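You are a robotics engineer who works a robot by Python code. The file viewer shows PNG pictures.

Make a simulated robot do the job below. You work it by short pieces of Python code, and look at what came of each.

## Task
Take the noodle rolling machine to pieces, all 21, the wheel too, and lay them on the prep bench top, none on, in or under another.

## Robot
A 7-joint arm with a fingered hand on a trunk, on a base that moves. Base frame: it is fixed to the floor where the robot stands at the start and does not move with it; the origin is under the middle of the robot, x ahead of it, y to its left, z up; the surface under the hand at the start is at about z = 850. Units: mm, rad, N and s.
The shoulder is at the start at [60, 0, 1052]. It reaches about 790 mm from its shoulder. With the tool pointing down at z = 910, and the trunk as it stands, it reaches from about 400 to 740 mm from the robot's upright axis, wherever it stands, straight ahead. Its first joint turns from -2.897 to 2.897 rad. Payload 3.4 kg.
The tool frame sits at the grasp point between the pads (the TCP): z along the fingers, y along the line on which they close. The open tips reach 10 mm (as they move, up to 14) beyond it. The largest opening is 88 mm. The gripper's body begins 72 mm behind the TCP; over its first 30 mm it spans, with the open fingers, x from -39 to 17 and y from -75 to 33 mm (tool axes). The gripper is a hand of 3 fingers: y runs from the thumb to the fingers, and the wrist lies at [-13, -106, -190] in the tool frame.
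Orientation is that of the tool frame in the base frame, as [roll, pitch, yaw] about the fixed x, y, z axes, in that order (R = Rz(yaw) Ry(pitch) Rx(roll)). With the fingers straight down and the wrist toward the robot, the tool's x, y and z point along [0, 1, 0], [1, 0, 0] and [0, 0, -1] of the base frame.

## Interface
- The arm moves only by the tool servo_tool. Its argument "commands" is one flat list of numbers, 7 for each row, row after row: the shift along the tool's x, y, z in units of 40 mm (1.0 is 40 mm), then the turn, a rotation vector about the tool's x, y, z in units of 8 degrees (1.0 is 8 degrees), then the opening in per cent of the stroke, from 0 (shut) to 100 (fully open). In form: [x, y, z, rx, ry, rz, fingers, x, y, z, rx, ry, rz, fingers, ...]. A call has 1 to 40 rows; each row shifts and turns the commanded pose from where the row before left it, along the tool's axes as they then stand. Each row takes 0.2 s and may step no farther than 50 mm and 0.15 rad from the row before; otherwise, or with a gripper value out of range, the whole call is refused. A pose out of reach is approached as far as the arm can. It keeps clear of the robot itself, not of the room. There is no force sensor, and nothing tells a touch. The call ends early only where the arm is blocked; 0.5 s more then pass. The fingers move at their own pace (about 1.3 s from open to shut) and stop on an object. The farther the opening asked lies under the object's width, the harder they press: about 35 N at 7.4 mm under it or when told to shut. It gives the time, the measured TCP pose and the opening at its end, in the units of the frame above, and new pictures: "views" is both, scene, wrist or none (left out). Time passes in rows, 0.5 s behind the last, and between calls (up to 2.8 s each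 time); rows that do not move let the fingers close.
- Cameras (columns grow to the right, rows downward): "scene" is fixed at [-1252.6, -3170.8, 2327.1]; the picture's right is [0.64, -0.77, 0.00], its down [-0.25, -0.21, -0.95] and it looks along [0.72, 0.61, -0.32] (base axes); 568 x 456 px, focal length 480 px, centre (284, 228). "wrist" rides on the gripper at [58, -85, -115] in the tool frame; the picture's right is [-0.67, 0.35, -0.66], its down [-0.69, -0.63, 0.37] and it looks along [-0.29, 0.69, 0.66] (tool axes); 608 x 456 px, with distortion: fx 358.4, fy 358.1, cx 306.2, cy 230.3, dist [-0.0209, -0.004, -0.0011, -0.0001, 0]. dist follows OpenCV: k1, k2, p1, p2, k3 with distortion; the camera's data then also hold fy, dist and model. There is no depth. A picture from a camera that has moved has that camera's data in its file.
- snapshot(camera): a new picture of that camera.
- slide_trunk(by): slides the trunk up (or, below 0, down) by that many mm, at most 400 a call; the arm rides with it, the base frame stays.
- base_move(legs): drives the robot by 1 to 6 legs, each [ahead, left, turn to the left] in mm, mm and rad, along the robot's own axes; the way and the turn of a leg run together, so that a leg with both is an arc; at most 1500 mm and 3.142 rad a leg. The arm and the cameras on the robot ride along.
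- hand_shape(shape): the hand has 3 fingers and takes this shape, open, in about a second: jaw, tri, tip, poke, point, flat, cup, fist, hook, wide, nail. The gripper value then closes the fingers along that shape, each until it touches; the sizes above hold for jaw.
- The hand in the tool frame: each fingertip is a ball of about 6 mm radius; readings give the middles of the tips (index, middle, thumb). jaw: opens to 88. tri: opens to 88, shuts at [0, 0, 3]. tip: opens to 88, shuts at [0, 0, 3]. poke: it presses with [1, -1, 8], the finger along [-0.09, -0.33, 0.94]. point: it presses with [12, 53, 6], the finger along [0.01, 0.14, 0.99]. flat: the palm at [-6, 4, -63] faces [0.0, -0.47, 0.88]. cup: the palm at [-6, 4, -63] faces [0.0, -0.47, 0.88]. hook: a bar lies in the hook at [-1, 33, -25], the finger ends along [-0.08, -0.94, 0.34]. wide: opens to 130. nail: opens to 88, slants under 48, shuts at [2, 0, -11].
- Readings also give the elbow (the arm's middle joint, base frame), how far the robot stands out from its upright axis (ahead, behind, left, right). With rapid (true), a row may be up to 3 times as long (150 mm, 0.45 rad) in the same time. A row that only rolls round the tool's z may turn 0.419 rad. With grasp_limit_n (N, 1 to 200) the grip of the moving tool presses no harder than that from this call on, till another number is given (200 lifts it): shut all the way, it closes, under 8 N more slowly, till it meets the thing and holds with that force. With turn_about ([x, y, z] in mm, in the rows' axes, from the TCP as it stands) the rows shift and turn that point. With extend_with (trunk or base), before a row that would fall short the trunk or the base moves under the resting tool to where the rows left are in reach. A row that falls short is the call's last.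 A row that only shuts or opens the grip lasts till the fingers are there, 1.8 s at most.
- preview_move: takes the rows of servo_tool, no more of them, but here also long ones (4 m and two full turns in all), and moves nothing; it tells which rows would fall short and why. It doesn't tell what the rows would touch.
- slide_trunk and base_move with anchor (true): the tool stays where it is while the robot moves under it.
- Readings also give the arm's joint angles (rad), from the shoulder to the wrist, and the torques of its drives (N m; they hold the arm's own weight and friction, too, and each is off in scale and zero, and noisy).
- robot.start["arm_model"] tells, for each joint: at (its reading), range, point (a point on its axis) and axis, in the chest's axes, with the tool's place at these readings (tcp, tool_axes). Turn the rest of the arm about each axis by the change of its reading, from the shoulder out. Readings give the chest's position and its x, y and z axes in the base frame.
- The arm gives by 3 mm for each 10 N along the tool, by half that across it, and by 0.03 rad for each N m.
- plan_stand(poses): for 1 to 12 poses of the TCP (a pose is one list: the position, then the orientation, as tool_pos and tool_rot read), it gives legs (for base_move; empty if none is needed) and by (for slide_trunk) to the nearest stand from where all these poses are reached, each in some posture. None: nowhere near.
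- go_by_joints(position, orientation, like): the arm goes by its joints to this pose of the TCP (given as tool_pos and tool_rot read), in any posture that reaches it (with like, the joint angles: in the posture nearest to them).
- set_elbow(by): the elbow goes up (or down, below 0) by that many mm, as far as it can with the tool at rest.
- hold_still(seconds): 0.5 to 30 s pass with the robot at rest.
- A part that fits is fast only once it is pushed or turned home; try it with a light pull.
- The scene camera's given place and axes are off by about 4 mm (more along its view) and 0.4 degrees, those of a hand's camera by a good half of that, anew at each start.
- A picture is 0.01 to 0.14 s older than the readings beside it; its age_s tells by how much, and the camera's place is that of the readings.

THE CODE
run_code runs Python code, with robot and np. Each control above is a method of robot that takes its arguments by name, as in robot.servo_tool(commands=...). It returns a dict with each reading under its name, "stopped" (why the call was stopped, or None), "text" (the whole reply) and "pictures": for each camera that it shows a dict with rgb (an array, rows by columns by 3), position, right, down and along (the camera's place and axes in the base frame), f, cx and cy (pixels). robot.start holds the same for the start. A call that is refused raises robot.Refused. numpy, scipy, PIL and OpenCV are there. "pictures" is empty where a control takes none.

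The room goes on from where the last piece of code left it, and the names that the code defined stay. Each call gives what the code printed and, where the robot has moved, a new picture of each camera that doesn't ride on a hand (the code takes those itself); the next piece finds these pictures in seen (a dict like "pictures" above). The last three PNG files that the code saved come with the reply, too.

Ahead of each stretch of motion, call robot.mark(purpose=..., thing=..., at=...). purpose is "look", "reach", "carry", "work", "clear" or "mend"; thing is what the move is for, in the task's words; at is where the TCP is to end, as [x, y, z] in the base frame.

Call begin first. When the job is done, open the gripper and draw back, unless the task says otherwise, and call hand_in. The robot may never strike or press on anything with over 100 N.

Request:
begin()

```text
The code runs in /workdir/runs/start0.
time_s: 0.0
tool_pos: [414.8, 64.9, 1186.5]
tool_rot: [-3.142, 0.0, 1.57]
width: 87.5
shape: jaw
fingertips: [[5.8, 48.8, 2.1], [-9.2, 50.0, 2.8], [0.2, -49.3, 1.1]]
joint angles: [0.307, -0.36, 0.367, 1.792, 0.091, 1.04, 0.059]
joint torques: [0.01, -2.1, -1.34, -5.39, 0.01, -0.48, 0.01]
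elbow: [9.0, 29.3, 1307.9]
trunk travel left (down, up): [-525.0, 65.0]
robot x, y, heading: [-0.7, 0.4, 0.001]
stands out: [478.0, 245.0, 238.0, 237.0]
chest position: [-0.8, 1.3, 1052.0]
chest axes: [[1.0, 0.0, 0.0007], [0.0, 1.0, -0.0007], [-0.0007, 0.0007, 1.0]]
at 0 s; pictures: scene
```

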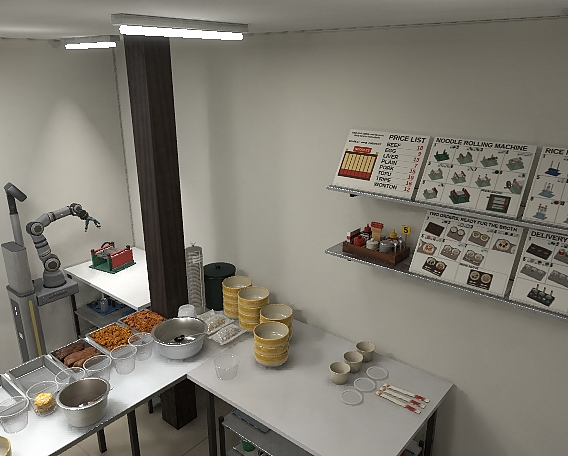

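```python
from PIL import Image
import cv2, json
print({k:(v if k!='pictures' else list(v)) for k,v in robot.start.items()})
s=robot.snapshot(camera='scene'); w=robot.snapshot(camera='wrist')
S=s['pictures']['scene']; W=w['pictures']['wrist']
print({k:v for k,v in S.items() if k!='rgb'})
print({k:v for k,v in W.items() if k!='rgb'})
def crop(rgb,box,sc,name):
    im=Image.fromarray(rgb).crop(box); im=im.resize((int(im.width*sc),int(im.height*sc)),Image.LANCZOS); im.save(name)
crop(S['rgb'],(50,190,190,330),7,'a.png')
crop(S['rgb'],(410,130,550,230),8,'b.png')
crop(W['rgb'],(0,0,608,456),2,'c.png')
```

```text
{'stopped': None, 'text': 'time_s: 0.0\ntool_pos: [414.8, 64.9, 1186.5]\ntool_rot: [-3.142, 0.0, 1.57]\nwidth: 87.5\nshape: jaw\nfingertips: [[5.8, 48.8, 2.1], [-9.2, 50.0, 2.8], [0.2, -49.3, 1.1]]\njoint angles: [0.307, -0.36, 0.367, 1.792, 0.091, 1.04, 0.059]\njoint torques: [0.01, -2.1, -1.34, -5.39, 0.01, -0.48, 0.01]\nelbow: [9.0, 29.3, 1307.9]\ntrunk travel left (down, up): [-525.0, 65.0]\nrobot x, y, heading: [-0.7, 0.4, 0.001]\nstands out: [478.0, 245.0, 238.0, 237.0]\nchest position: [-0.8, 1.3, 1052.0]\nchest axes: [[1.0, 0.0, 0.0007], [0.0, 1.0, -0.0007], [-0.0007, 0.0007, 1.0]]', 'time_s': 0.0, 'tool_pos': [414.8, 64.9, 1186.5], 'tool_rot': [-3.142, 0.0, 1.57], 'width': 87.5, 'shape': 'jaw', 'fingertips': [[5.8, 48.8, 2.1], [-9.2, 50.0, 2.8], [0.2, -49.3, 1.1]], 'joint angles': [0.307, -0.36, 0.367, 1.792, 0.091, 1.04, 0.059], 'joint torques': [0.01, -2.1, -1.34, -5.39, 0.01, -0.48, 0.01], 'elbow': [9.0, 29.3, 1307.9], 'trunk travel left (down, up)': [-525.0, 65.0], 'robot x, y, heading': [-0.7, 0.4, 0.001], 'stands out': [478.0, 245.0, 238.0, 237.0], 'chest position': [-0.8, 1.3, 1052.0], 'chest axes': [[1.0, 0.0, 0.0007], [0.0, 1.0, -0.0007], [-0.0007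, 0.0007, 1.0]], 'pictures': ['scene', 'wrist'], 'arm_model': {'at': [0.30788, -0.35954, 0.36652, 1.79263, 0.09111, 1.04057, 0.05952], 'range': [[-2.86234, 2.86234], [-1.46608, 2.05949], [-2.56563, 2.56563], [0.03491, 2.56563], [-2.86234, 2.86234], [-2.00713, 2.00713], [-3.00197, 3.00197]], 'point': [[60.6, -0.6, -153.2], [60.7, -0.7, 0.3], [34.6, 7.6, 73.5], [5.8, 29.5, 255.4], [100.4, 38.7, 300.4], [309.9, 49.6, 324.4], [352.0, 49.6, 268.5]], 'axis': [[-0.0007, 0.0007, -1.0], [0.3031, 0.953, 0.0004], [-0.3346, 0.106, 0.9364], [-0.0368, 0.9914, -0.1254], [0.9922, 0.0513, 0.1138], [-0.0476, 0.9983, -0.0351], [0.6013, 0.0005, -0.799]], 'slides': [False, False, False, False, False, False, False], 'tcp': [415.7, 62.4, 134.6], 'tool_axes': [[-0.0001, 1.0, 0.0006], [1.0, 0.0001, -0.0006], [-0.0006, 0.0006, -1.0]]}}
{'position': array([-1252.6, -3170.8,  2327.1]), 'right': array([ 0.6432, -0.7657,  0.    ]), 'down': array([-0.2466, -0.2072, -0.9467]), 'along': array([ 0.7249,  0.609 , -0.3221]), 'f': 479.8, 'cx': 284.0, 'cy': 228.0, 'age_s': 0.103}
{'position': array([ 328.1,  122.2, 1301.9]), 'right': array([ 0.3478, -0.669 ,  0.6569]), 'down': array([-0.6292, -0.6859, -0.3655]), 'along': array([ 0.6951, -0.2862, -0.6594]), 'f': 358.4, 'cx': 306.2, 'cy': 230.3, 'fy': 358.1, 'dist': array([-0.0209, -0.004 , -0.0011, -0.0001,  0.    ]), 'model': 'radial', 'age_s': 0.035}
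at 0 s; pictures: a.png, b.png, c.png
```

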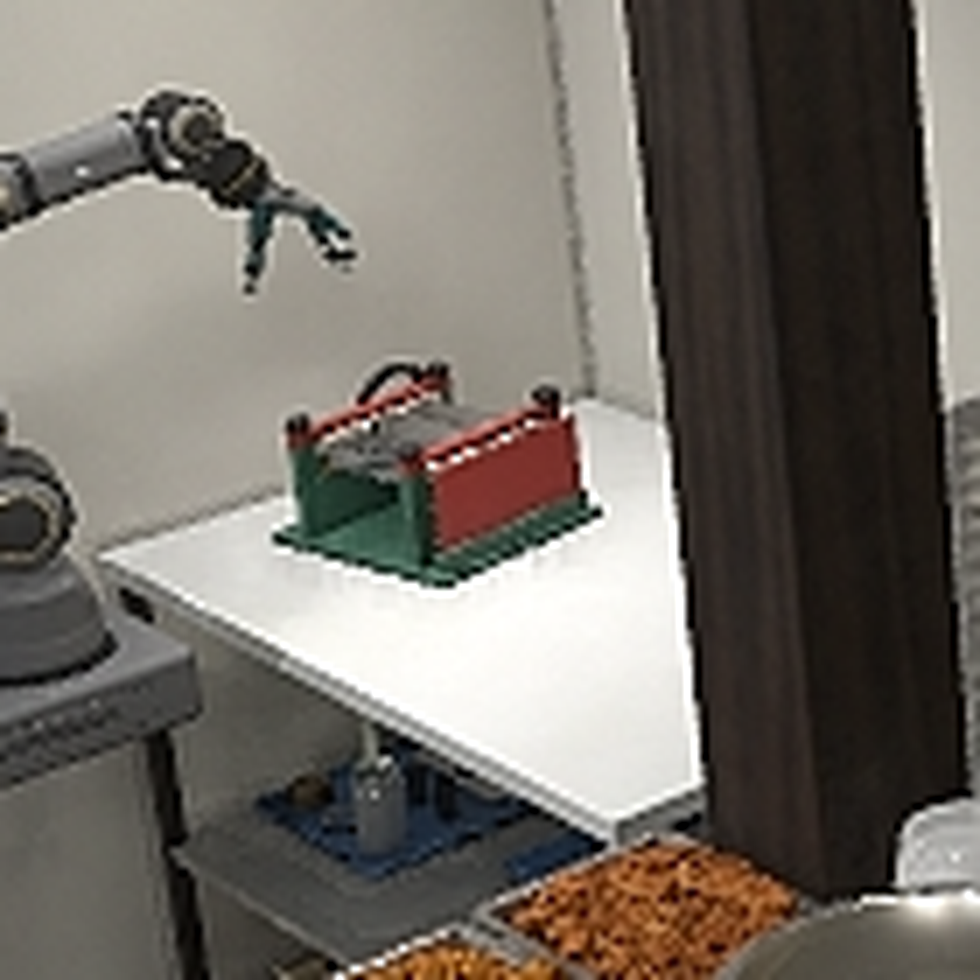

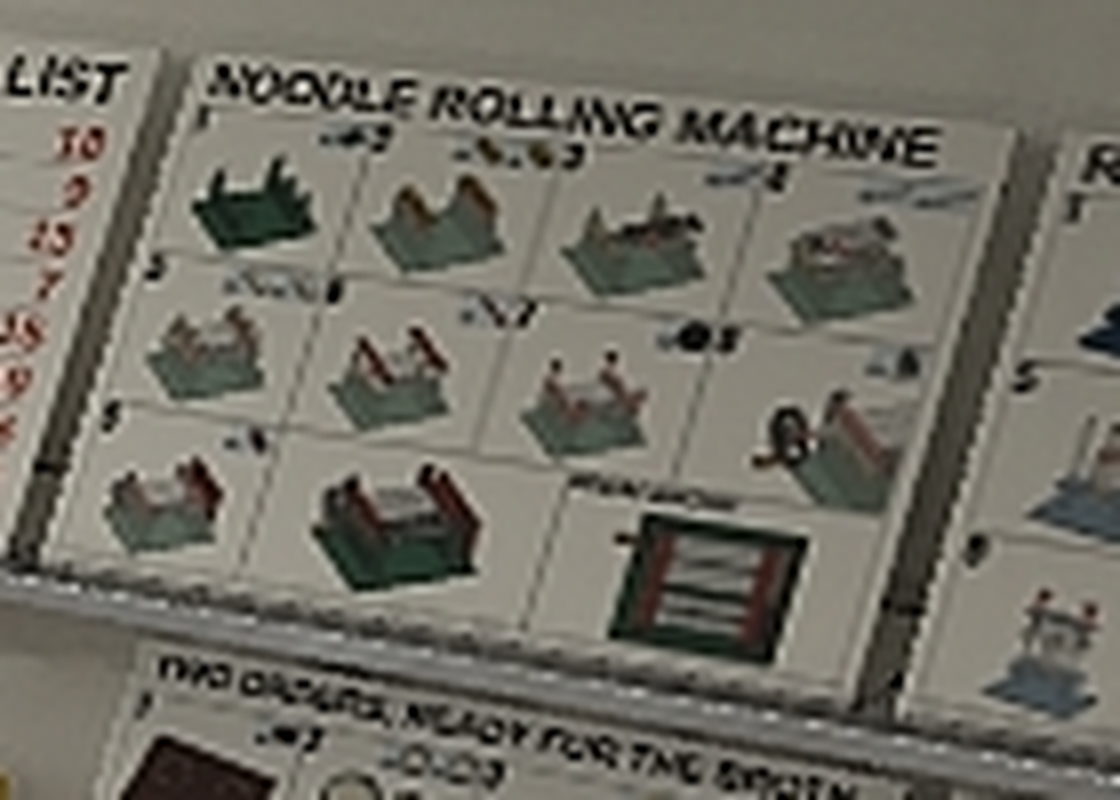

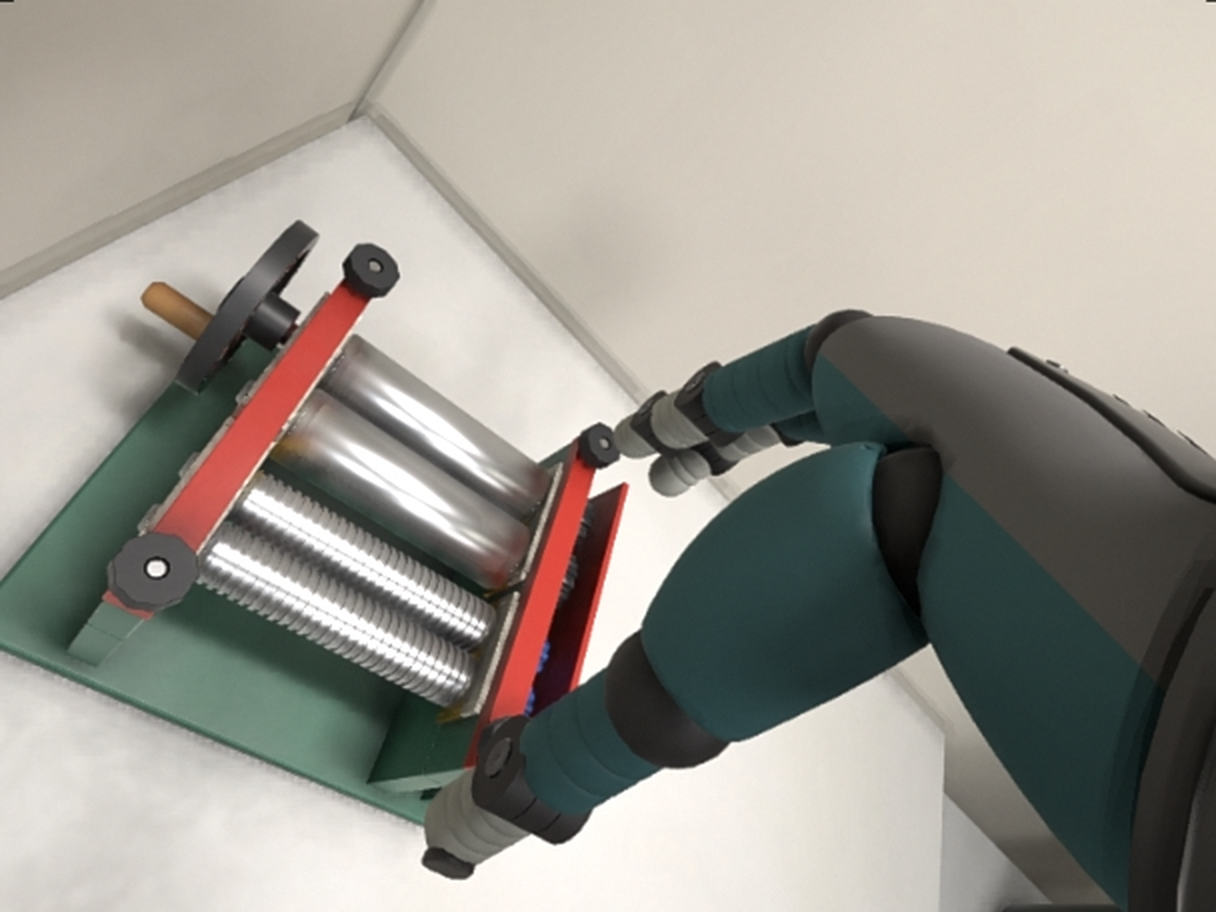

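```python
from scipy.spatial.transform import Rotation as Rot
from scipy.optimize import least_squares
from PIL import ImageDraw
np.set_printoptions(precision=1,suppress=True,linewidth=150)
def Kd(P):
    K=np.array([[P['f'],0,P['cx']],[0,P.get('fy',P['f']),P['cy']],[0,0,1.]])
    return K,np.array(P.get('dist',np.zeros(5)),float)
def CR(P): return np.array([P['right'],P['down'],P['along']],float)
def ray(P,uv):
    K,d=Kd(P); n=cv2.undistortPoints(np.array([[uv]],float),K,d)[0,0]
    v=CR(P).T@np.array([n[0],n[1],1.]); return np.array(P['position'],float),v/np.linalg.norm(v)
def onz(P,uv,z):
    o,v=ray(P,uv); return o+v*(z-o[2])/v[2]
def onplane(P,uv,p0,n):
    o,v=ray(P,uv); return o+v*np.dot(np.array(p0)-o,n)/np.dot(v,n)
def proj(P,X):
    X=np.atleast_2d(np.array(X,float)); K,d=Kd(P)
    c=(X-P['position'])@CR(P).T
    uv,_=cv2.projectPoints(c,np.zeros(3),np.zeros(3),K,d); return uv[:,0]
def tri(obs):
    A=np.zeros((3,3));b=np.zeros(3)
    for P,uv in obs:
        o,v=ray(P,uv); M=np.eye(3)-np.outer(v,v); A+=M;b+=M@o
    X=np.linalg.solve(A,b)
    return X,[float(np.round(np.linalg.norm(proj(P,X)[0]-uv),1)) for P,uv in obs]
def zoom(P,box,sc,name,grid=20,pts=None,lines=None,gamma=1.0):
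    rgb=P['rgb']
    if gamma!=1: rgb=(255*(rgb/255.)**gamma).astype(np.uint8)
    im=Image.fromarray(rgb).crop(box); im=im.resize((int(im.width*sc),int(im.height*sc)),Image.BICUBIC)
    d=ImageDraw.Draw(im)
    f=lambda uv:((uv[0]+.5-box[0])*sc,(uv[1]+.5-box[1])*sc)
    if grid:
        for u in range((box[0]//grid+1)*grid,box[2],grid):
            x=f((u,0))[0]; d.line([(x,0),(x,8)],fill=(255,255,0)); d.text((x+2,8),str(u),fill=(255,0,255))
            for v in range((box[1]//grid+1)*grid,box[3],grid):
                y=f((0,v))[1]; d.line([(x-2,y),(x+2,y)],fill=(0,255,255)); d.line([(x,y-2),(x,y+2)],fill=(0,255,255))
        for v in range((box[1]//grid+1)*grid,box[3],grid):
            y=f((0,v))[1]; d.line([(0,y),(8,y)],fill=(255,255,0)); d.text((10,y-5),str(v),fill=(255,0,255))
    if pts is not None:
        for uv in proj(P,pts):
            x,y=f(uv); d.ellipse([x-3,y-3,x+3,y+3],outline=(255,255,0))
    if lines is not None:
        for L in lines:
            d.line([f(uv) for uv in proj(P,L)],fill=(255,255,0),width=1)
    im.save(name)
W0=W;S0=S
print(S['rgb'].shape)
kn_s=[(50+298/7-.5,190+422/7-.5),(50+437/7-.5,190+368/7-.5),(50+546/7-.5,190+392/7-.5)]
kn_w=[(77.5,283.5),(187,132.5),(301.5,221)]
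for a,b in zip(kn_s,kn_w): print(tri([(S,a),(W,b)]))
for uv in [(50+97/7,190+556/7),(50+585/7,190+398/7),(50+615/7,190+826/7),(50+270/7,190+538/7),(50+440/7,190+586/7),(50+605/7,190+514/7)]:
    print(onz(S,(uv[0]-.5,uv[1]-.5),850))
for uv in [(182,57),(0,149),(471,367),(471,455),(0,322),(210,412)]: print(onz(W,uv,850))
zoom(W,(0,90,240,330),5,'a.png',gamma=.8)
zoom(W,(160,200,340,420),5,'b.png',gamma=.8)
```

```text
(456, 568, 3)
(array([421.7, 136. , 995.6]), [1.1, 12.1])
(array([608.4, 170.8, 999.9]), [1.1, 7.7])
(array([ 641.2,    6.1, 1000.9]), [0.9, 5.4])
[243.6 288.4 850. ]
[862.7 299.9 850. ]
[ 250.7 -676.8  850. ]
[390.7 190.2 850. ]
[440.9 -70.2 850. ]
[668.1 -34.6 850. ]
[887.8 301.  850. ]
[539.8 301.2 850. ]
[ 887.9 -663.2  850. ]
[ 679.9 -677.8  850. ]
[405.2 162.1 850. ]
[451.1 -79.1 850. ]
at 0 s; pictures: a.png, b.png
```

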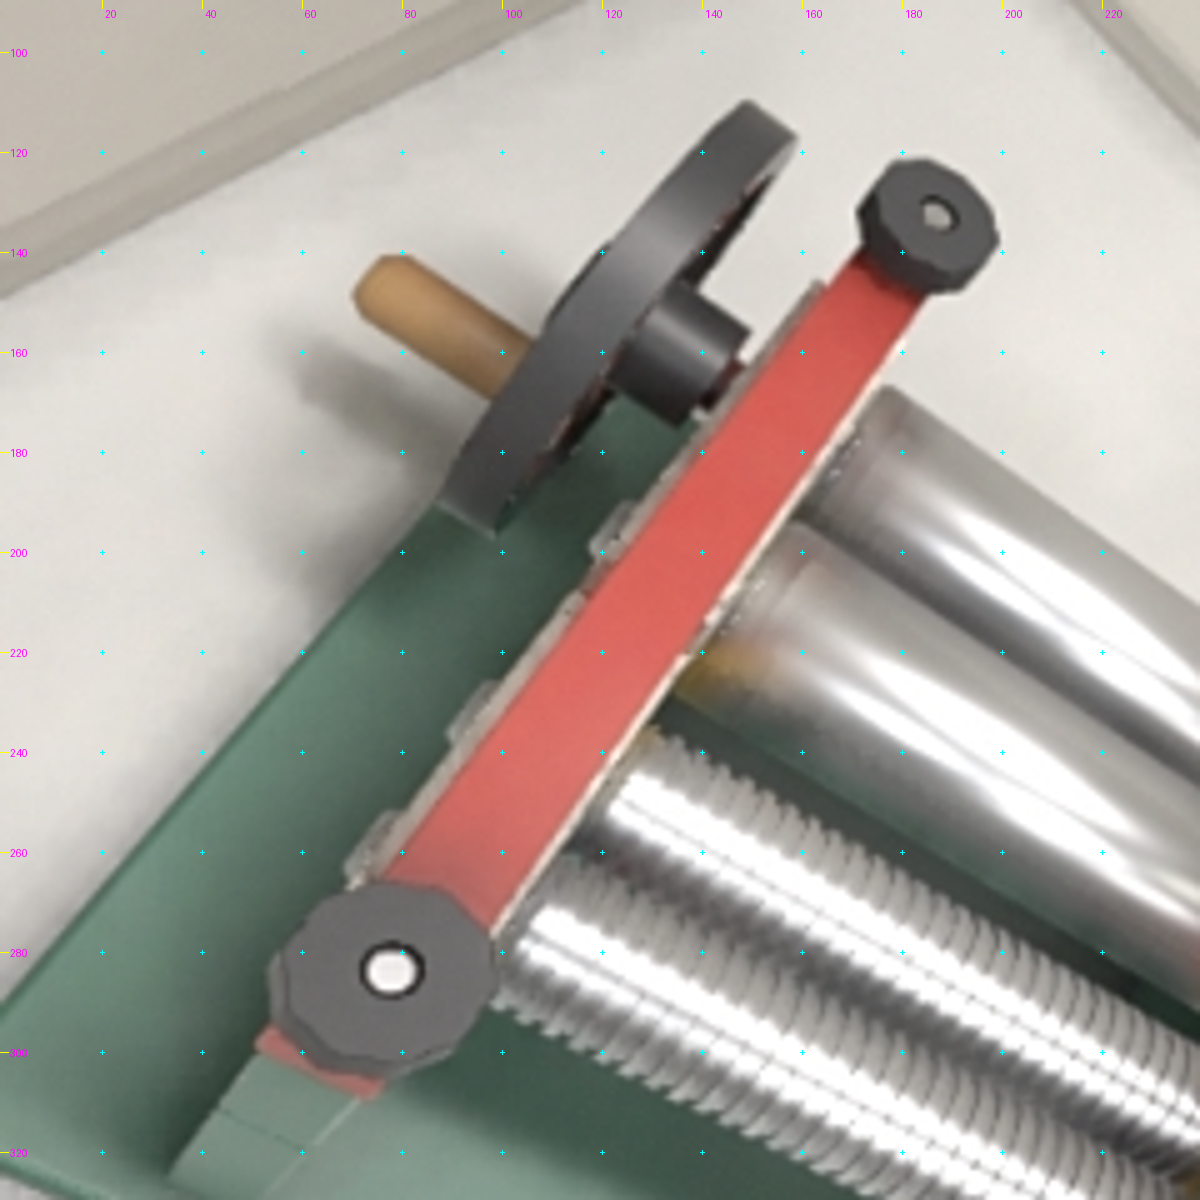

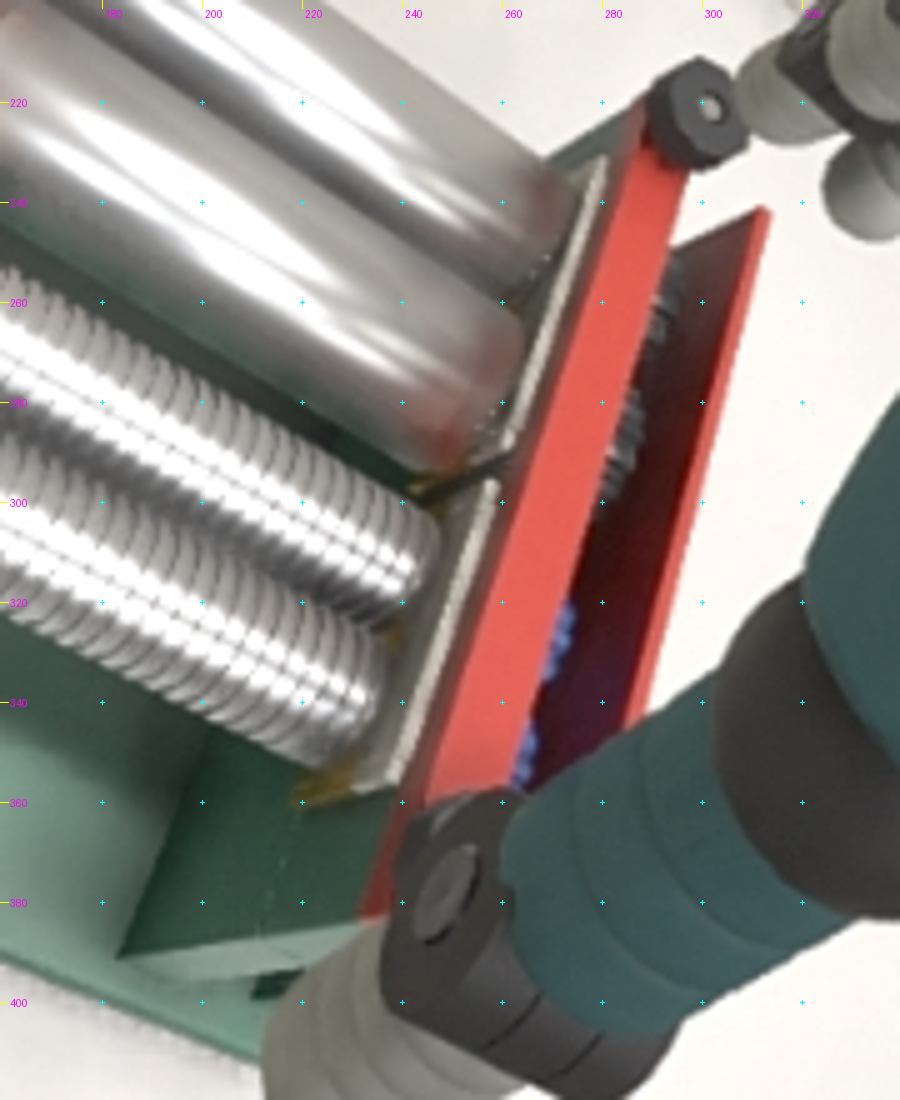

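```python
AM=robot.start['arm_model']
AX=np.array(AM['axis']);AX/=np.linalg.norm(AX,axis=1)[:,None];PT=np.array(AM['point']);Q0=np.array(AM['at']);RNG=np.array(AM['range'])
TCP0=np.array(AM['tcp']);RT0=Rot.from_matrix(np.array(AM['tool_axes']).T).as_matrix()
ST={'r':robot.start}
def Rof(r): return Rot.from_euler('xyz',r['tool_rot']).as_matrix()
def Pof(r): return np.array(r['tool_pos'],float)
def fk(q,chest=None,full=False):
    R=np.eye(3);t=np.zeros(3);pts=[];axs=[]
    for i in range(7):
        pts.append(R@PT[i]+t);axs.append(R@AX[i])
        Ri=Rot.from_rotvec(AX[i]*(q[i]-Q0[i])).as_matrix()
        t=t+R@(PT[i]-Ri@PT[i]);R=R@Ri
    c=np.array(ST['r']['chest position'] if chest is None else chest)
    if full: return R@TCP0+t+c,R@RT0,np.array(pts)+c,np.array(axs)
    return R@TCP0+t+c,R@RT0
def ik(p,R,q0,chest=None,it=60):
    q=np.array(q0,float)
    for k in range(it):
        pp,RR,pts,axs=fk(q,chest,True)
        e=np.r_[(p-pp)/300,Rot.from_matrix(R@RR.T).as_rotvec()]
        if np.linalg.norm(e)<1e-4: break
        J=np.vstack([np.cross(axs,pp-pts).T/300,axs.T])
        Wt=np.ones(7)
        for _ in range(3):
            Jw=J*Wt; dq=Wt*(Jw.T@np.linalg.solve(Jw@Jw.T+1e-3*np.eye(6),e))
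            bad=((q+dq<RNG[:,0])|(q+dq>RNG[:,1]))&(Wt>0.01)
            if not bad.any(): break
            Wt[bad]=0.001
        n=np.abs(dq).max()
        if n>.3:dq*=.3/n
        q=np.clip(q+dq,RNG[:,0],RNG[:,1])
    return q,np.linalg.norm(e)*300
def dn(phi,tilt=0,roll=0):
    a=np.radians(phi); R=np.array([[-np.sin(a),np.cos(a),0],[np.cos(a),np.sin(a),0],[0,0,-1.]]).T
    return R@Rot.from_rotvec([np.radians(tilt),0,0]).as_matrix()@Rot.from_rotvec([0,np.radians(roll),0]).as_matrix()
def phiof(R): return np.degrees(np.arctan2(R[1,1],R[0,1]))
CMD={'p':Pof(robot.start),'R':Rof(robot.start),'g':100.}
def slerp(R0,R1,t): return R0@Rot.from_rotvec(Rot.from_matrix(R0.T@R1).as_rotvec()*t).as_matrix()
def plan(wps,start=None):
    # wps: dicts p,R,g,v(mm/row),w(rad/row),b(blend mm)
    c=start or CMD
    P=[c['p']];Rs=[c['R']];G=[c['g']];V=[];Wd=[];B=[0]
    for w in wps:
        P.append(np.array(w.get('p',P[-1]),float));Rs.append(w.get('R',Rs[-1]));G.append(w.get('g',G[-1]));V.append(w.get('v',38));Wd.append(w.get('w',.125));B.append(w.get('b',0))
    n=len(wps);B[-1]=0
    L=[np.linalg.norm(P[i+1]-P[i]) for i in range(n)]
    def at(i,t): return P[i]+(P[i+1]-P[i])*t,slerp(Rs[i],Rs[i+1],t),G[i]+(G[i+1]-G[i])*t
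    f0=[min(.48,B[i]/max(L[i],1e-6)) for i in range(n)];f1=[min(.48,B[i+1]/max(L[i],1e-6)) for i in range(n)]
    chunks=[[]]
    for i in range(n):
        for t in np.linspace(f0[i],1-f1[i],40): chunks[-1].append((*at(i,t),V[i],Wd[i]))
        if i<n-1 and B[i+1]>0:
            for s in np.linspace(0,1,30):
                a=at(i,1-f1[i]*(1-s));b=at(i+1,f0[i+1]*s)
                chunks[-1].append((a[0]*(1-s)+b[0]*s,slerp(a[1],b[1],s),a[2]*(1-s)+b[2]*s,V[i]*(1-s)+V[i+1]*s,Wd[i]*(1-s)+Wd[i+1]*s))
        elif i<n-1: chunks.append([])
    out=[]
    for ch in chunks:
        T=[0]
        for a,b in zip(ch[:-1],ch[1:]):
            T.append(T[-1]+1e-7+max(np.linalg.norm(b[0]-a[0])/b[3],Rot.from_matrix(a[1].T@b[1]).magnitude()/b[4]))
        T=np.array(T);m=max(1,int(np.ceil(T[-1]-1e-3)))
        for k in range(1,m+1):
            t=T[-1]*k/m;j=min(max(np.searchsorted(T,t),1),len(T)-1);s=(t-T[j-1])/(T[j]-T[j-1]);a,b=ch[j-1],ch[j]
            out.append((a[0]*(1-s)+b[0]*s,slerp(a[1],b[1],s),a[2]*(1-s)+b[2]*s))
    return out
def rows(path,start=None):
    c=start or CMD;p=c['p'];R=c['R'];o=[]
    for pp,RR,g in path:
        o+=list(R.T@(pp-p)/40)+list(Rot.from_matrix(R.T@RR).as_rotvec()/np.radians(8))+[float(np.clip(g,0,100))];p,R=pp,RR
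    return [float(x) for x in o]
def prev(wps):
    pa=plan(wps)
    if len(pa)>40: pa=[pa[i] for i in np.linspace(0,len(pa)-1,40).round().astype(int)]
    r=robot.preview_move(commands=rows(pa)); return r['text']
PICS=[]
def rep(r):
    R=Rof(r);print('t',r['time_s'],'p',r['tool_pos'],'phi %.1f'%phiof(R),'err',Pof(r)-CMD['p'],'rerr',np.degrees(Rot.from_matrix(R@CMD['R'].T).as_rotvec()),'w',r['width'],'q',r['joint angles'],'trq',r['joint torques'],'chest z',r['chest position'][2],'STOP '+str(r['stopped']) if r['stopped'] else '')
def run(path,pic=True,quiet=False,**kw):
    for i in range(0,len(path),40):
        pa=path[i:i+40];last=i+40>=len(path)
        r=robot.servo_tool(commands=rows(pa),**kw);ST['r']=r
        CMD.update(p=pa[-1][0],R=pa[-1][1],g=pa[-1][2])
        if r['stopped']:
            rep(r);print(r['text']);CMD.update(p=Pof(r),R=Rof(r));raise RuntimeError('stopped')
    if not quiet: rep(r)
    if pic: return snap()
def snap():
    r=robot.snapshot(camera='wrist');P=r['pictures']['wrist'];P['tp']=Pof(r);P['tR']=Rof(r);P['tips']=r['fingertips'];P['w']=r['width'];PICS.append(P);ST['r']=r;P['i']=len(PICS)-1;return P
def go(wps,**kw): return run(plan(wps),**kw)
def grip(g,**kw): return run([(CMD['p'],CMD['R'],g)],**kw)
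def show(P,name='a.png',sc=2,gamma=.85,**k): zoom(P,(0,0,608,456),sc,name,grid=k.pop('grid',40),gamma=gamma,**k)
W0=snap()
print(W0['position'],W0['tR'].T@(W0['position']-W0['tp']));print(np.round(CR(W0)@W0['tR'],4).tolist())
for z in (985,995,1005):
    K=np.array([onz(W0,uv,z) for uv in kn_w]);a=K[1]-K[0];b=K[1]-K[2]
    print(z,K.ravel(),np.linalg.norm(a),np.linalg.norm(b),np.degrees(np.arctan2(a[1],a[0])),np.degrees(np.arctan2(b[1],b[0])))
for uv in [(312.5,241),(286,343)]: print(onz(W0,uv,975))
print(prev([dict(p=[480,-40,1150],R=dn(45),b=50),dict(p=[540,-50,1060],R=dn(100)),dict(p=[540,-45,965],R=dn(100))]))
print(fk(Q0,full=True)[2])
```

```text
Traceback (most recent call last):
  File "code3", line 94, in <module>
    W0=snap()
  File "code3", line 90, in snap
    r=robot.snapshot(camera='wrist');P=r['pictures']['wrist'];P['tp']=Pof(r);P['tR']=Rof(r);P['tips']=r['fingertips'];P['w']=r['width'];PICS.append(P);ST['r']=r;P['i']=len(PICS)-1;return P
                                                                      ~~~^^^
  File "code3", line 7, in Pof
    def Pof(r): return np.array(r['tool_pos'],float)
                                ~^^^^^^^^^^^^
KeyError: 'tool_pos'
at 0 s; pictures: none, as the robot has not moved
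```

```python
print(w.keys(),w['text'])
def snap():
    P=robot.snapshot(camera='wrist')['pictures']['wrist'];r=ST['r'];P['tp']=Pof(r);P['tR']=Rof(r);P['tips']=r['fingertips'];P['w']=r['width'];PICS.append(P);P['i']=len(PICS)-1;return P
def go(wps,**kw): return run(plan(wps),**kw)
def grip(g,**kw): return run([(CMD['p'],CMD['R'],g)],**kw)
def show(P,name='a.png',sc=2,gamma=.85,**k): zoom(P,(0,0,608,456),sc,name,grid=k.pop('grid',40),gamma=gamma,**k)
W0=snap()
print(W0['position'],W0['tR'].T@(W0['position']-W0['tp']));print(np.round(CR(W0)@W0['tR'],4).tolist())
for z in (985,995,1005):
    K=np.array([onz(W0,uv,z) for uv in kn_w]);a=K[1]-K[0];b=K[1]-K[2]
    print(z,K.ravel(),np.linalg.norm(a),np.linalg.norm(b),np.degrees(np.arctan2(a[1],a[0])),np.degrees(np.arctan2(b[1],b[0])))
for uv in [(312.5,241),(286,343)]: print(onz(W0,uv,975))
print(prev([dict(p=[480,-40,1150],R=dn(45),b=50),dict(p=[540,-50,1060],R=dn(100)),dict(p=[540,-45,965],R=dn(100))]))
print(fk(Q0,full=True)[2])
```

```text
dict_keys(['stopped', 'text', 'taken', 'pictures']) taken
[ 328.1  122.2 1301.9] [  57.2  -86.7 -115.4]
[[-0.6687, 0.3486, -0.6568], [-0.6864, -0.6288, 0.3652], [-0.2856, 0.6951, 0.6597]]
985 [432.9 133.8 985.  633.9 173.  985.  668.3  -2.7 985. ] 204.85235559418086 179.08077427424527 11.029968095046554 101.05451860515988
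995 [429.6 133.5 995.  624.3 171.4 995.  657.5   1.2 995. ] 198.38809697650402 173.4297558370649 11.029968095046554 101.05451860515988
1005 [ 426.3  133.1 1005.   614.6  169.8 1005.   646.8    5.2 1005. ] 191.923838358827 167.77873739988456 11.029968095046554 101.05451860515991
[666.7 -35.8 975. ]
[520.1 -65.  975. ]
every row is in reach
fingertips at the last pose, as now bent (base frame): [[527.0, 1.0, 963.0], [540.0, 4.0, 962.0], [549.0, -96.0, 964.0]]
[[  59.8    0.7  898.8]
 [  59.9    0.6 1052.3]
 [  33.8    8.9 1125.5]
 [   5.    30.8 1307.4]
 [  99.6   40.  1352.4]
 [ 309.1   50.9 1376.4]
 [ 351.2   50.9 1320.5]]
at 0 s; pictures: scene
```

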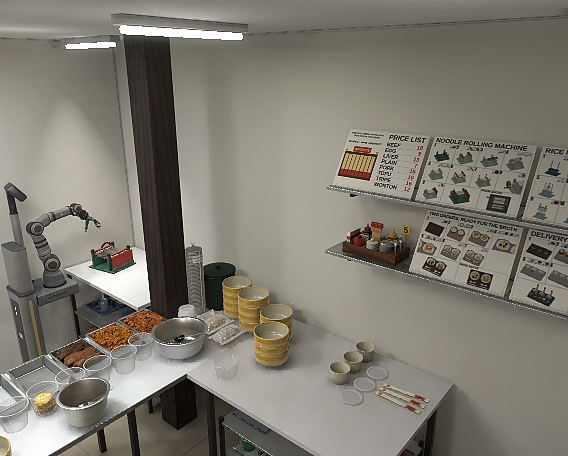

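```python
robot.mark(purpose='reach',thing='gear guard of the noodle rolling machine',at=[560,-55,1060])
W1=go([dict(p=[490,0,1140],R=dn(50))])
W2=go([dict(p=[560,-55,1060],R=dn(101),g=60)])
show(W1,'a.png');show(W2,'b.png')
```

```text
t 1.9 p [490.1, -1.6, 1140.9] phi 49.9 err [ 0.1 -1.6  0.9] rerr [-0.2  0.  -0.1] w 87.6 q [0.243, 0.145, 0.003, 1.454, 0.595, 1.278, -1.211] trq [0.27, -6.56, -0.57, -5.54, 0.52, -0.08, -0.04] chest z 1052.0 
t 4.0 p [551.8, -49.8, 1068.2] phi 95.2 err [-8.2  5.2  8.2] rerr [-0.   0.1 -5.8] w 51.6 q [0.307, 1.045, 0.096, 0.29, 0.572, 1.983, -1.723] trq [-0.03, -11.64, -0.07, -4.78, 0.48, 0.18, 0.07] chest z 1050.8
at 4 s; pictures: scene, a.png, b.png
```

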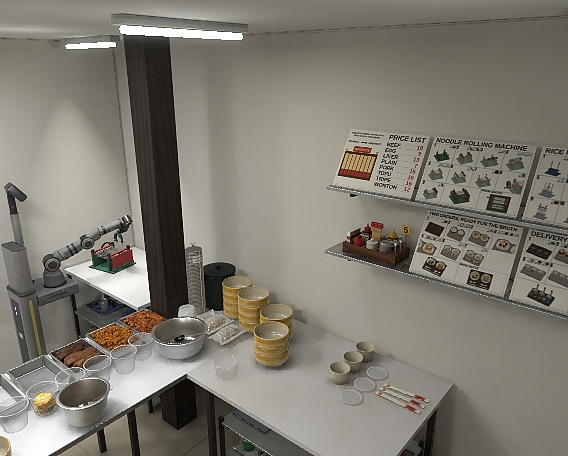

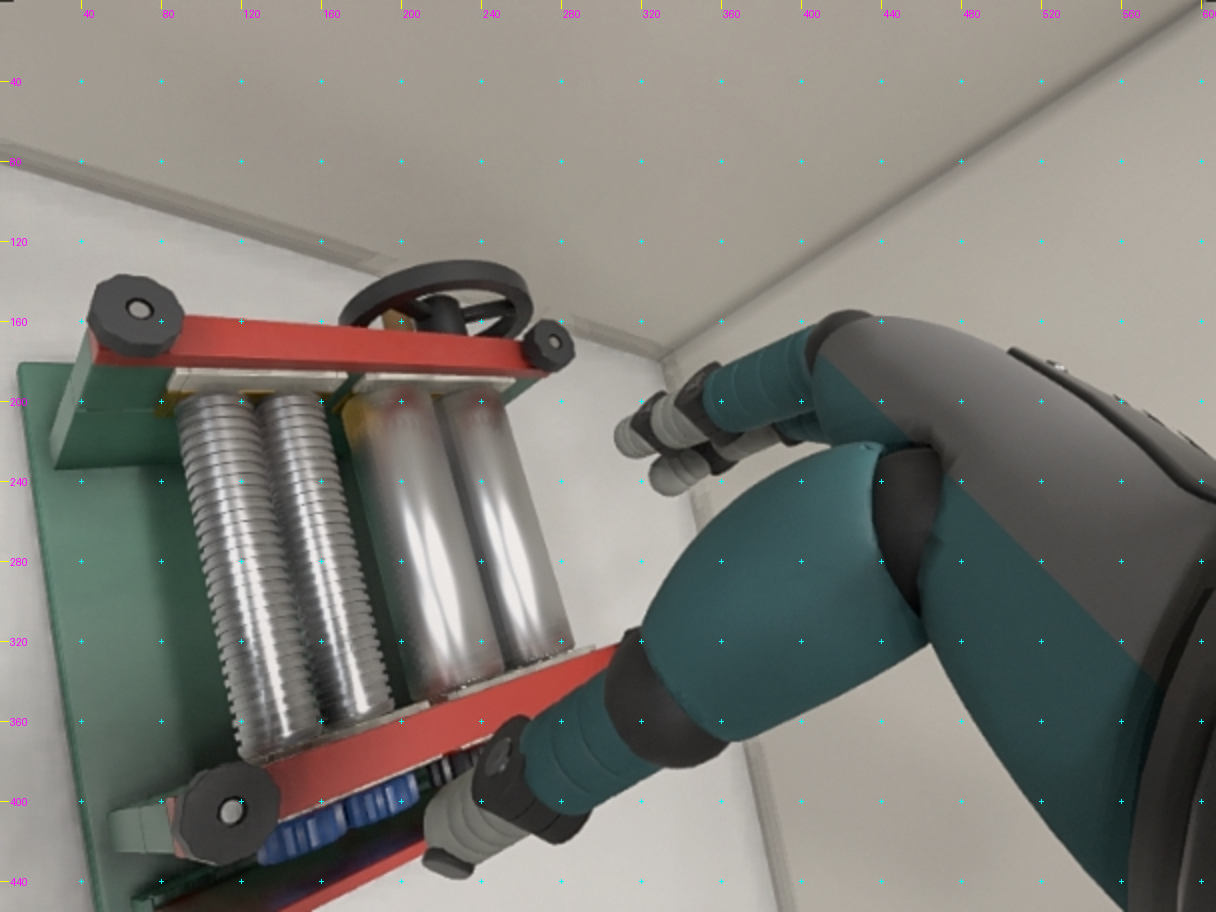

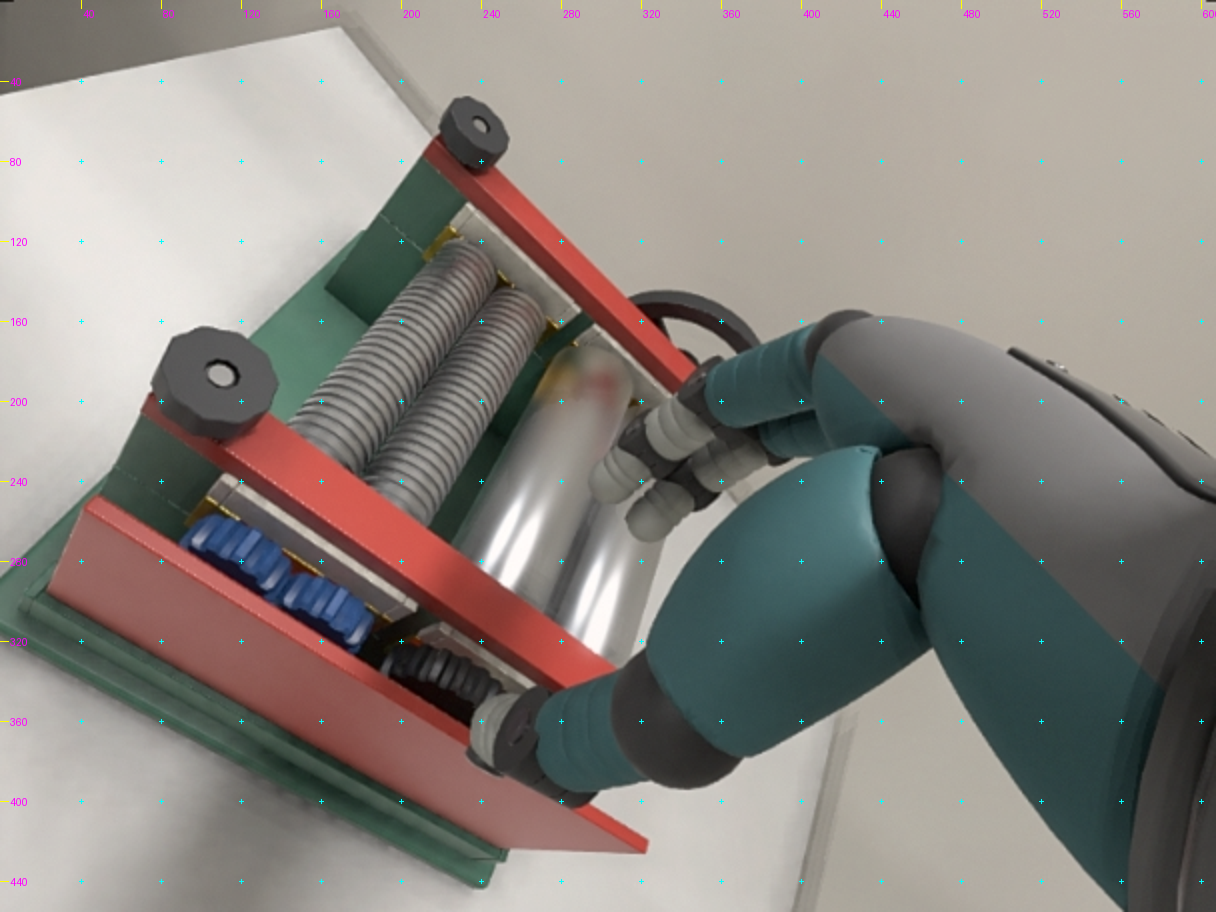

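```python
print(ST['r']['text'])
zoom(W2,(0,140,260,400),4.5,'a.png',gamma=.8)
zoom(W2,(180,30,400,230),5,'b.png',gamma=.8)
zoom(W1,(0,110,310,260),4,'c.png',gamma=.8)
KA=tri([(W0,(77.7,283.4)),(W1,(69.3,154.2)),(W2,(239.8,62.3))]);print(KA)
KB=tri([(W0,(187,132.3)),(W1,(277,170.8))]);print(KB)
KC=tri([(W1,(115.3,405)),(W2,(110.3,186.6))]);print(KC)
print(tri([(W0,(312.5,241)),(W2,(322,422))]))
```

```text
time_s: 4.0
tool_pos: [551.8, -49.8, 1068.2]
tool_rot: [-3.141, -0.002, -3.05]
width: 51.6
shape: jaw
fingertips: [[4.7, 32.1, 3.1], [-9.3, 31.4, 4.0], [-0.4, -33.4, 2.0]]
joint angles: [0.307, 1.045, 0.096, 0.29, 0.572, 1.983, -1.723]
joint torques: [-0.03, -11.64, -0.07, -4.78, 0.48, 0.18, 0.07]
elbow: [291.7, -69.7, 1153.6]
out of reach, approached as far as the arm can: row 8 (row 8: joint 6 at its end (1 is at the shoulder); short by 14.0 mm and 0.105 rad)
joints allow a turn about the tool's z of: [0.0, 0.0]
trunk travel left (down, up): [-525.0, 65.0]
robot x, y, heading: [-0.7, 0.4, 0.001]
stands out: [614.0, 245.0, 238.0, 237.0]
chest position: [0.2, -0.4, 1050.8]
chest axes: [[1.0, 0.0, -0.0001], [0.0, 1.0, -0.0003], [0.0001, 0.0003, 1.0]]
(array([ 427.9,  133. , 1001.3]), [0.5, 1.1, 0.9])
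(array([620.6, 170.9, 998.8]), [0.1, 0.2])
(array([ 460.9,  -34.8, 1002.2]), [0.9, 0.9])
(array([662.7, -33.5, 979.9]), [0.6, 1.1])
at 4 s; pictures: a.png, b.png, c.png
```

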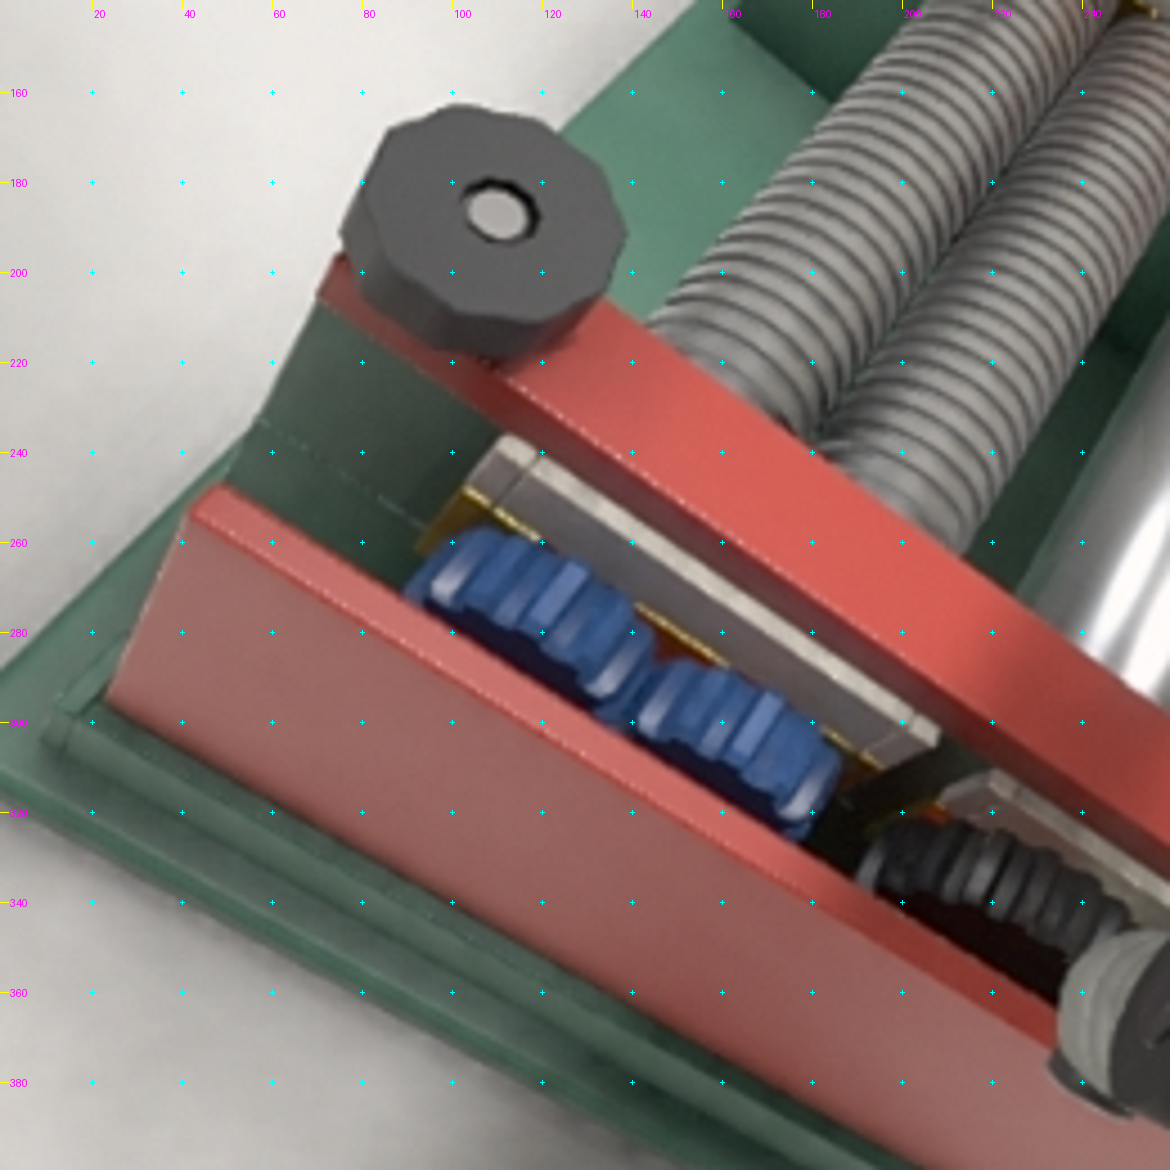

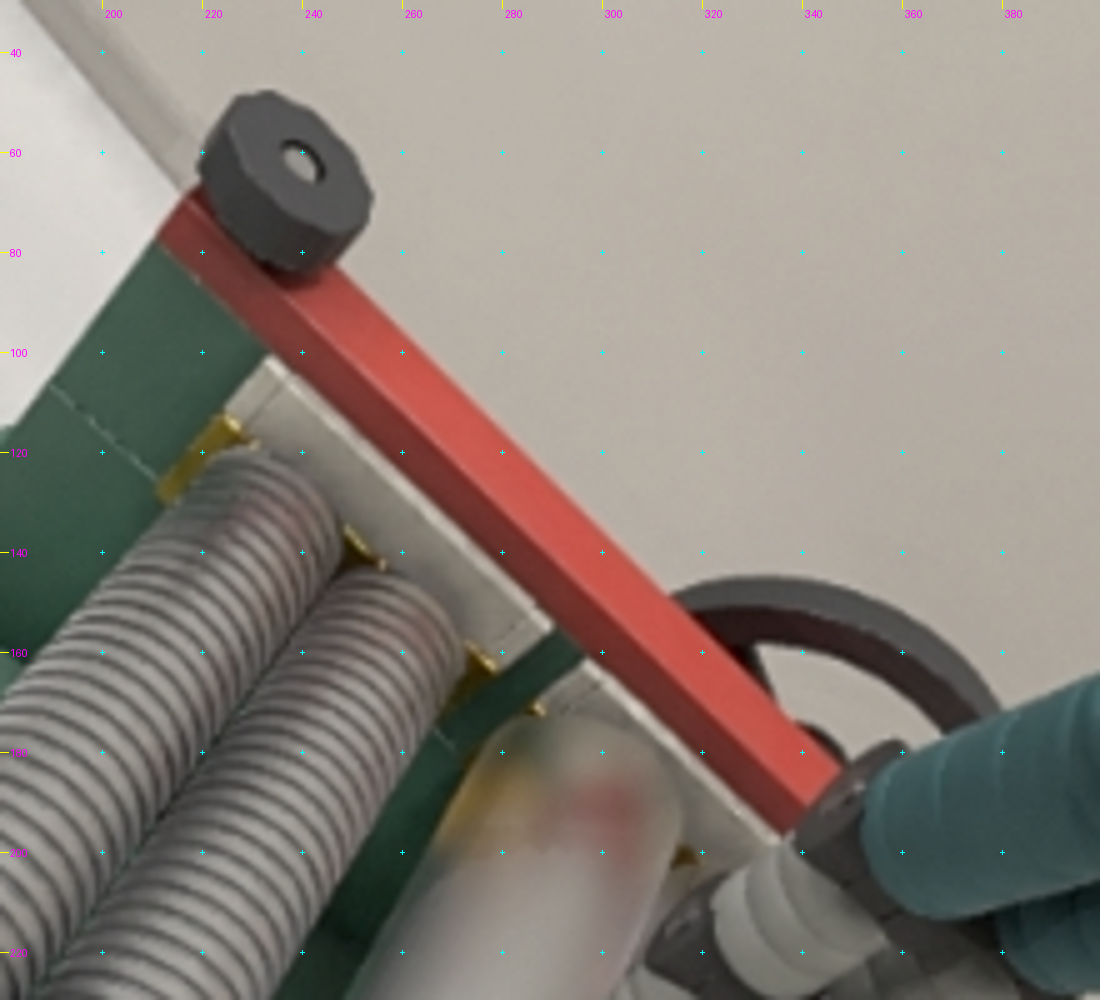

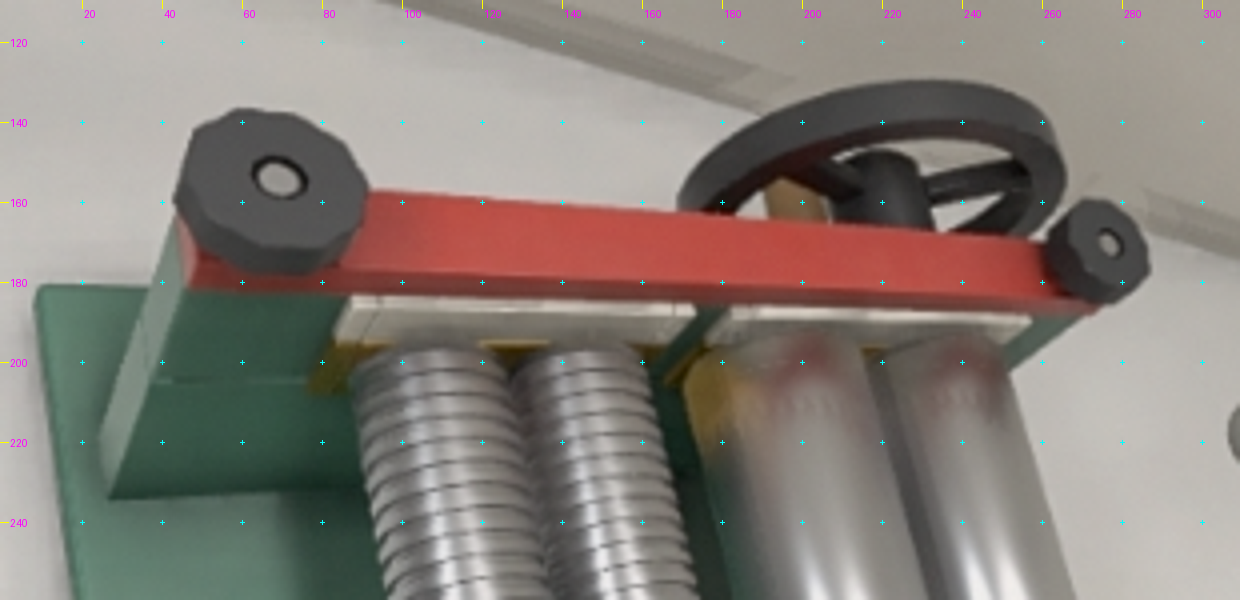

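```python
MO=np.array([540.9,67.9,0]);MY=11.1
def MR(): a=np.radians(MY);return np.array([[np.cos(a),-np.sin(a),0],[np.sin(a),np.cos(a),0],[0,0,1]])
def m2b(X): return np.array(X,float)@MR().T+MO
def b2m(X): return (np.array(X,float)-MO)@MR()
def T(name,obs):
    X,e=tri(obs);print(name,b2m(X),e);return b2m(X)
def onv(P,uv,v): return b2m(onplane(P,uv,m2b([0,v,0]),MR()[:,1]))
def onu(P,uv,u): return b2m(onplane(P,uv,m2b([u,0,0]),MR()[:,0]))
def onzm(P,uv,z): return b2m(onz(P,uv,z))
for k in (KA,KB,KC): print(b2m(k[0]))
print('KD',onzm(W0,(301.5,221),1000))
T('Lbar top inner near',[(W1,(48.5,176)),(W2,(217.3,68)),(W0,(73.5,309))])
T('Lbar bot inner near',[(W1,(46,182.5)),(W2,(210.6,76.5))])
T('UL1 top inner near',[(W1,(86,186)),(W2,(232.5,102.5))])
T('UL1 top inner far',[(W1,(173.5,188.5)),(W2,(288.5,156.5))])
T('UL1 bot inner near',[(W1,(82.5,195)),(W2,(224,111.5))])
T('LL1 bot inner near',[(W1,(77,208)),(W2,(211,128))])
T('wall L foot',[(W1,(27,234)),(W2,(162,143)),(W0,(48,333))])
T('UL2 top inner near',[(W1,(181.5,189)),(W2,(296,163))])
T('base near left',[(W1,(8.5,181)),(W2,(179,114))])
T('table far corner',[(W0,(182,57)),(W1,(329,180))])
print('UL2 far',onv(W1,(257.5,190.5),73))
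for n,uv in [('g out near',(42.2,252.8)),('g in near',(48.2,247)),('g out far',(322.5,425.5)),('g in far',(323,420))]: print(n,onzm(W2,uv,980))
for uv in [(311.5,240.5),(314,242),(284,344),(288,343)]: print('g W0',onzm(W0,uv,980))
for uv in [(140,455),(210,419),(155,455)]: print('g W1',onzm(W1,uv,980))
print('guard foot',onv(W2,(23.5,294),-125),onv(W2,(250,423),-125))
print('base corner',onzm(W2,(241,444),850),onzm(W2,(0,317),850))
print('table',onz(W2,(170,13),850),onz(W2,(0,47),850))
```

```text
[ -98.3   85.6 1001.3]
[ 98.   85.8 998.8]
[ -98.3  -85.4 1002.2]
KD [  96.7  -84.9 1000. ]
Lbar top inner near [-110.    76.9  985.8] [2.4, 2.7, 2.9]
Lbar bot inner near [-109.2   74.8  977.4] [1.6, 1.2]
UL1 top inner near [-82.3  75.  973.2] [1.8, 1.4]
UL1 top inner far [-12.3  73.6 974.3] [0.6, 0.5]
UL1 bot inner near [-82.6  73.1 960.5] [1.4, 1.1]
LL1 bot inner near [-81.5  73.  934.7] [1.0, 0.8]
wall L foot [-109.1   77.8  865.6] [0.8, 0.9, 0.8]
UL2 top inner near [ -3.4  73.9 974. ] [1.6, 1.5]
base near left [-117.9  133.1  862. ] [0.5, 0.5]
table far corner [381.5 161.6 852.3] [0.2, 0.3]
UL2 far [ 83.4  73.  975.2]
g out near [-100.5 -125.   980. ]
g in near [-100.5 -121.   980. ]
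g out far [ 102.1 -124.7  980. ]
g in far [ 101.4 -121.3  980. ]
g W0 [  98.5 -120.8  980. ]
g W0 [  99.1 -125.5  980. ]
g W0 [ -50.5 -120.8  980. ]
g W0 [ -47.2 -125.6  980. ]
g W1 [ -84.4 -122.3  980. ]
g W1 [ -32.3 -121.1  980. ]
g W1 [ -75.4 -126.6  980. ]
guard foot [ -99.9 -125.   897.3] [  96.1 -125.   896.8]
base corner [ 122.8 -133.1  850. ] [-104.3 -134.4  850. ]
table [269.9 301.8 850. ] [269.5  70.7 850. ]
at 4 s; pictures: none, as the robot has not moved
```

```python
def box(u0,u1,v0,v1,z0,z1):
    L=[[(u0,v0,z),(u1,v0,z),(u1,v1,z),(u0,v1,z),(u0,v0,z)] for z in (z0,z1)]+[[(u,v,z0),(u,v,z1)] for u in (u0,u1) for v in (v0,v1)]
    return [m2b(l) for l in L]
def circ(u,v,z,r,ax='v',n=36):
    t=np.linspace(0,2*np.pi,n+1)
    return [m2b(np.c_[u+r*np.cos(t),v+0*t,z+r*np.sin(t)] if ax=='v' else np.c_[u+r*np.cos(t),v+r*np.sin(t),z+0*t])]
def cylfit(obs,x0):
    # obs: silhouette pixels; cylinder along v
    def f(x):
        o=[]
        for P,uv in obs:
            a,d=ray(P,uv);a=b2m(a);d=d@MR();n=np.array([d[2],-d[0]]);n/=np.linalg.norm(n)
            o.append(abs(n@(np.array([x[0]-a[0],x[1]-a[2]])))-x[2])
        return o
    r=least_squares(f,x0);return r.x,r.fun
L=[]
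for u in (-62,-32): L+=circ(u,-103,956,17)+circ(u,-113,956,17)
for u in (21,59): L+=circ(u,-103,956,21)+circ(u,-113,956,21)
L+=box(-100.5,100.5,-125,-121,897,980)
zoom(W2,(60,220,280,400),5.5,'a.png',gamma=.6,lines=L)
L=[]
for u in (-62,-32): L+=circ(u,70,956,14.5)+circ(u,-70,956,14.5)
for u in (21,59): L+=circ(u,70,956,18.5)+circ(u,-70,956,18.5)
L+=circ(59,128,956,50)+circ(59,140,956,50)
zoom(W1,(60,110,330,455),3.3,'b.png',gamma=.7,lines=L)
zoom(W0,(40,90,320,400),3.5,'c.png',gamma=.7,lines=L)
```

```text
at 4 s; pictures: a.png, b.png, c.png
```

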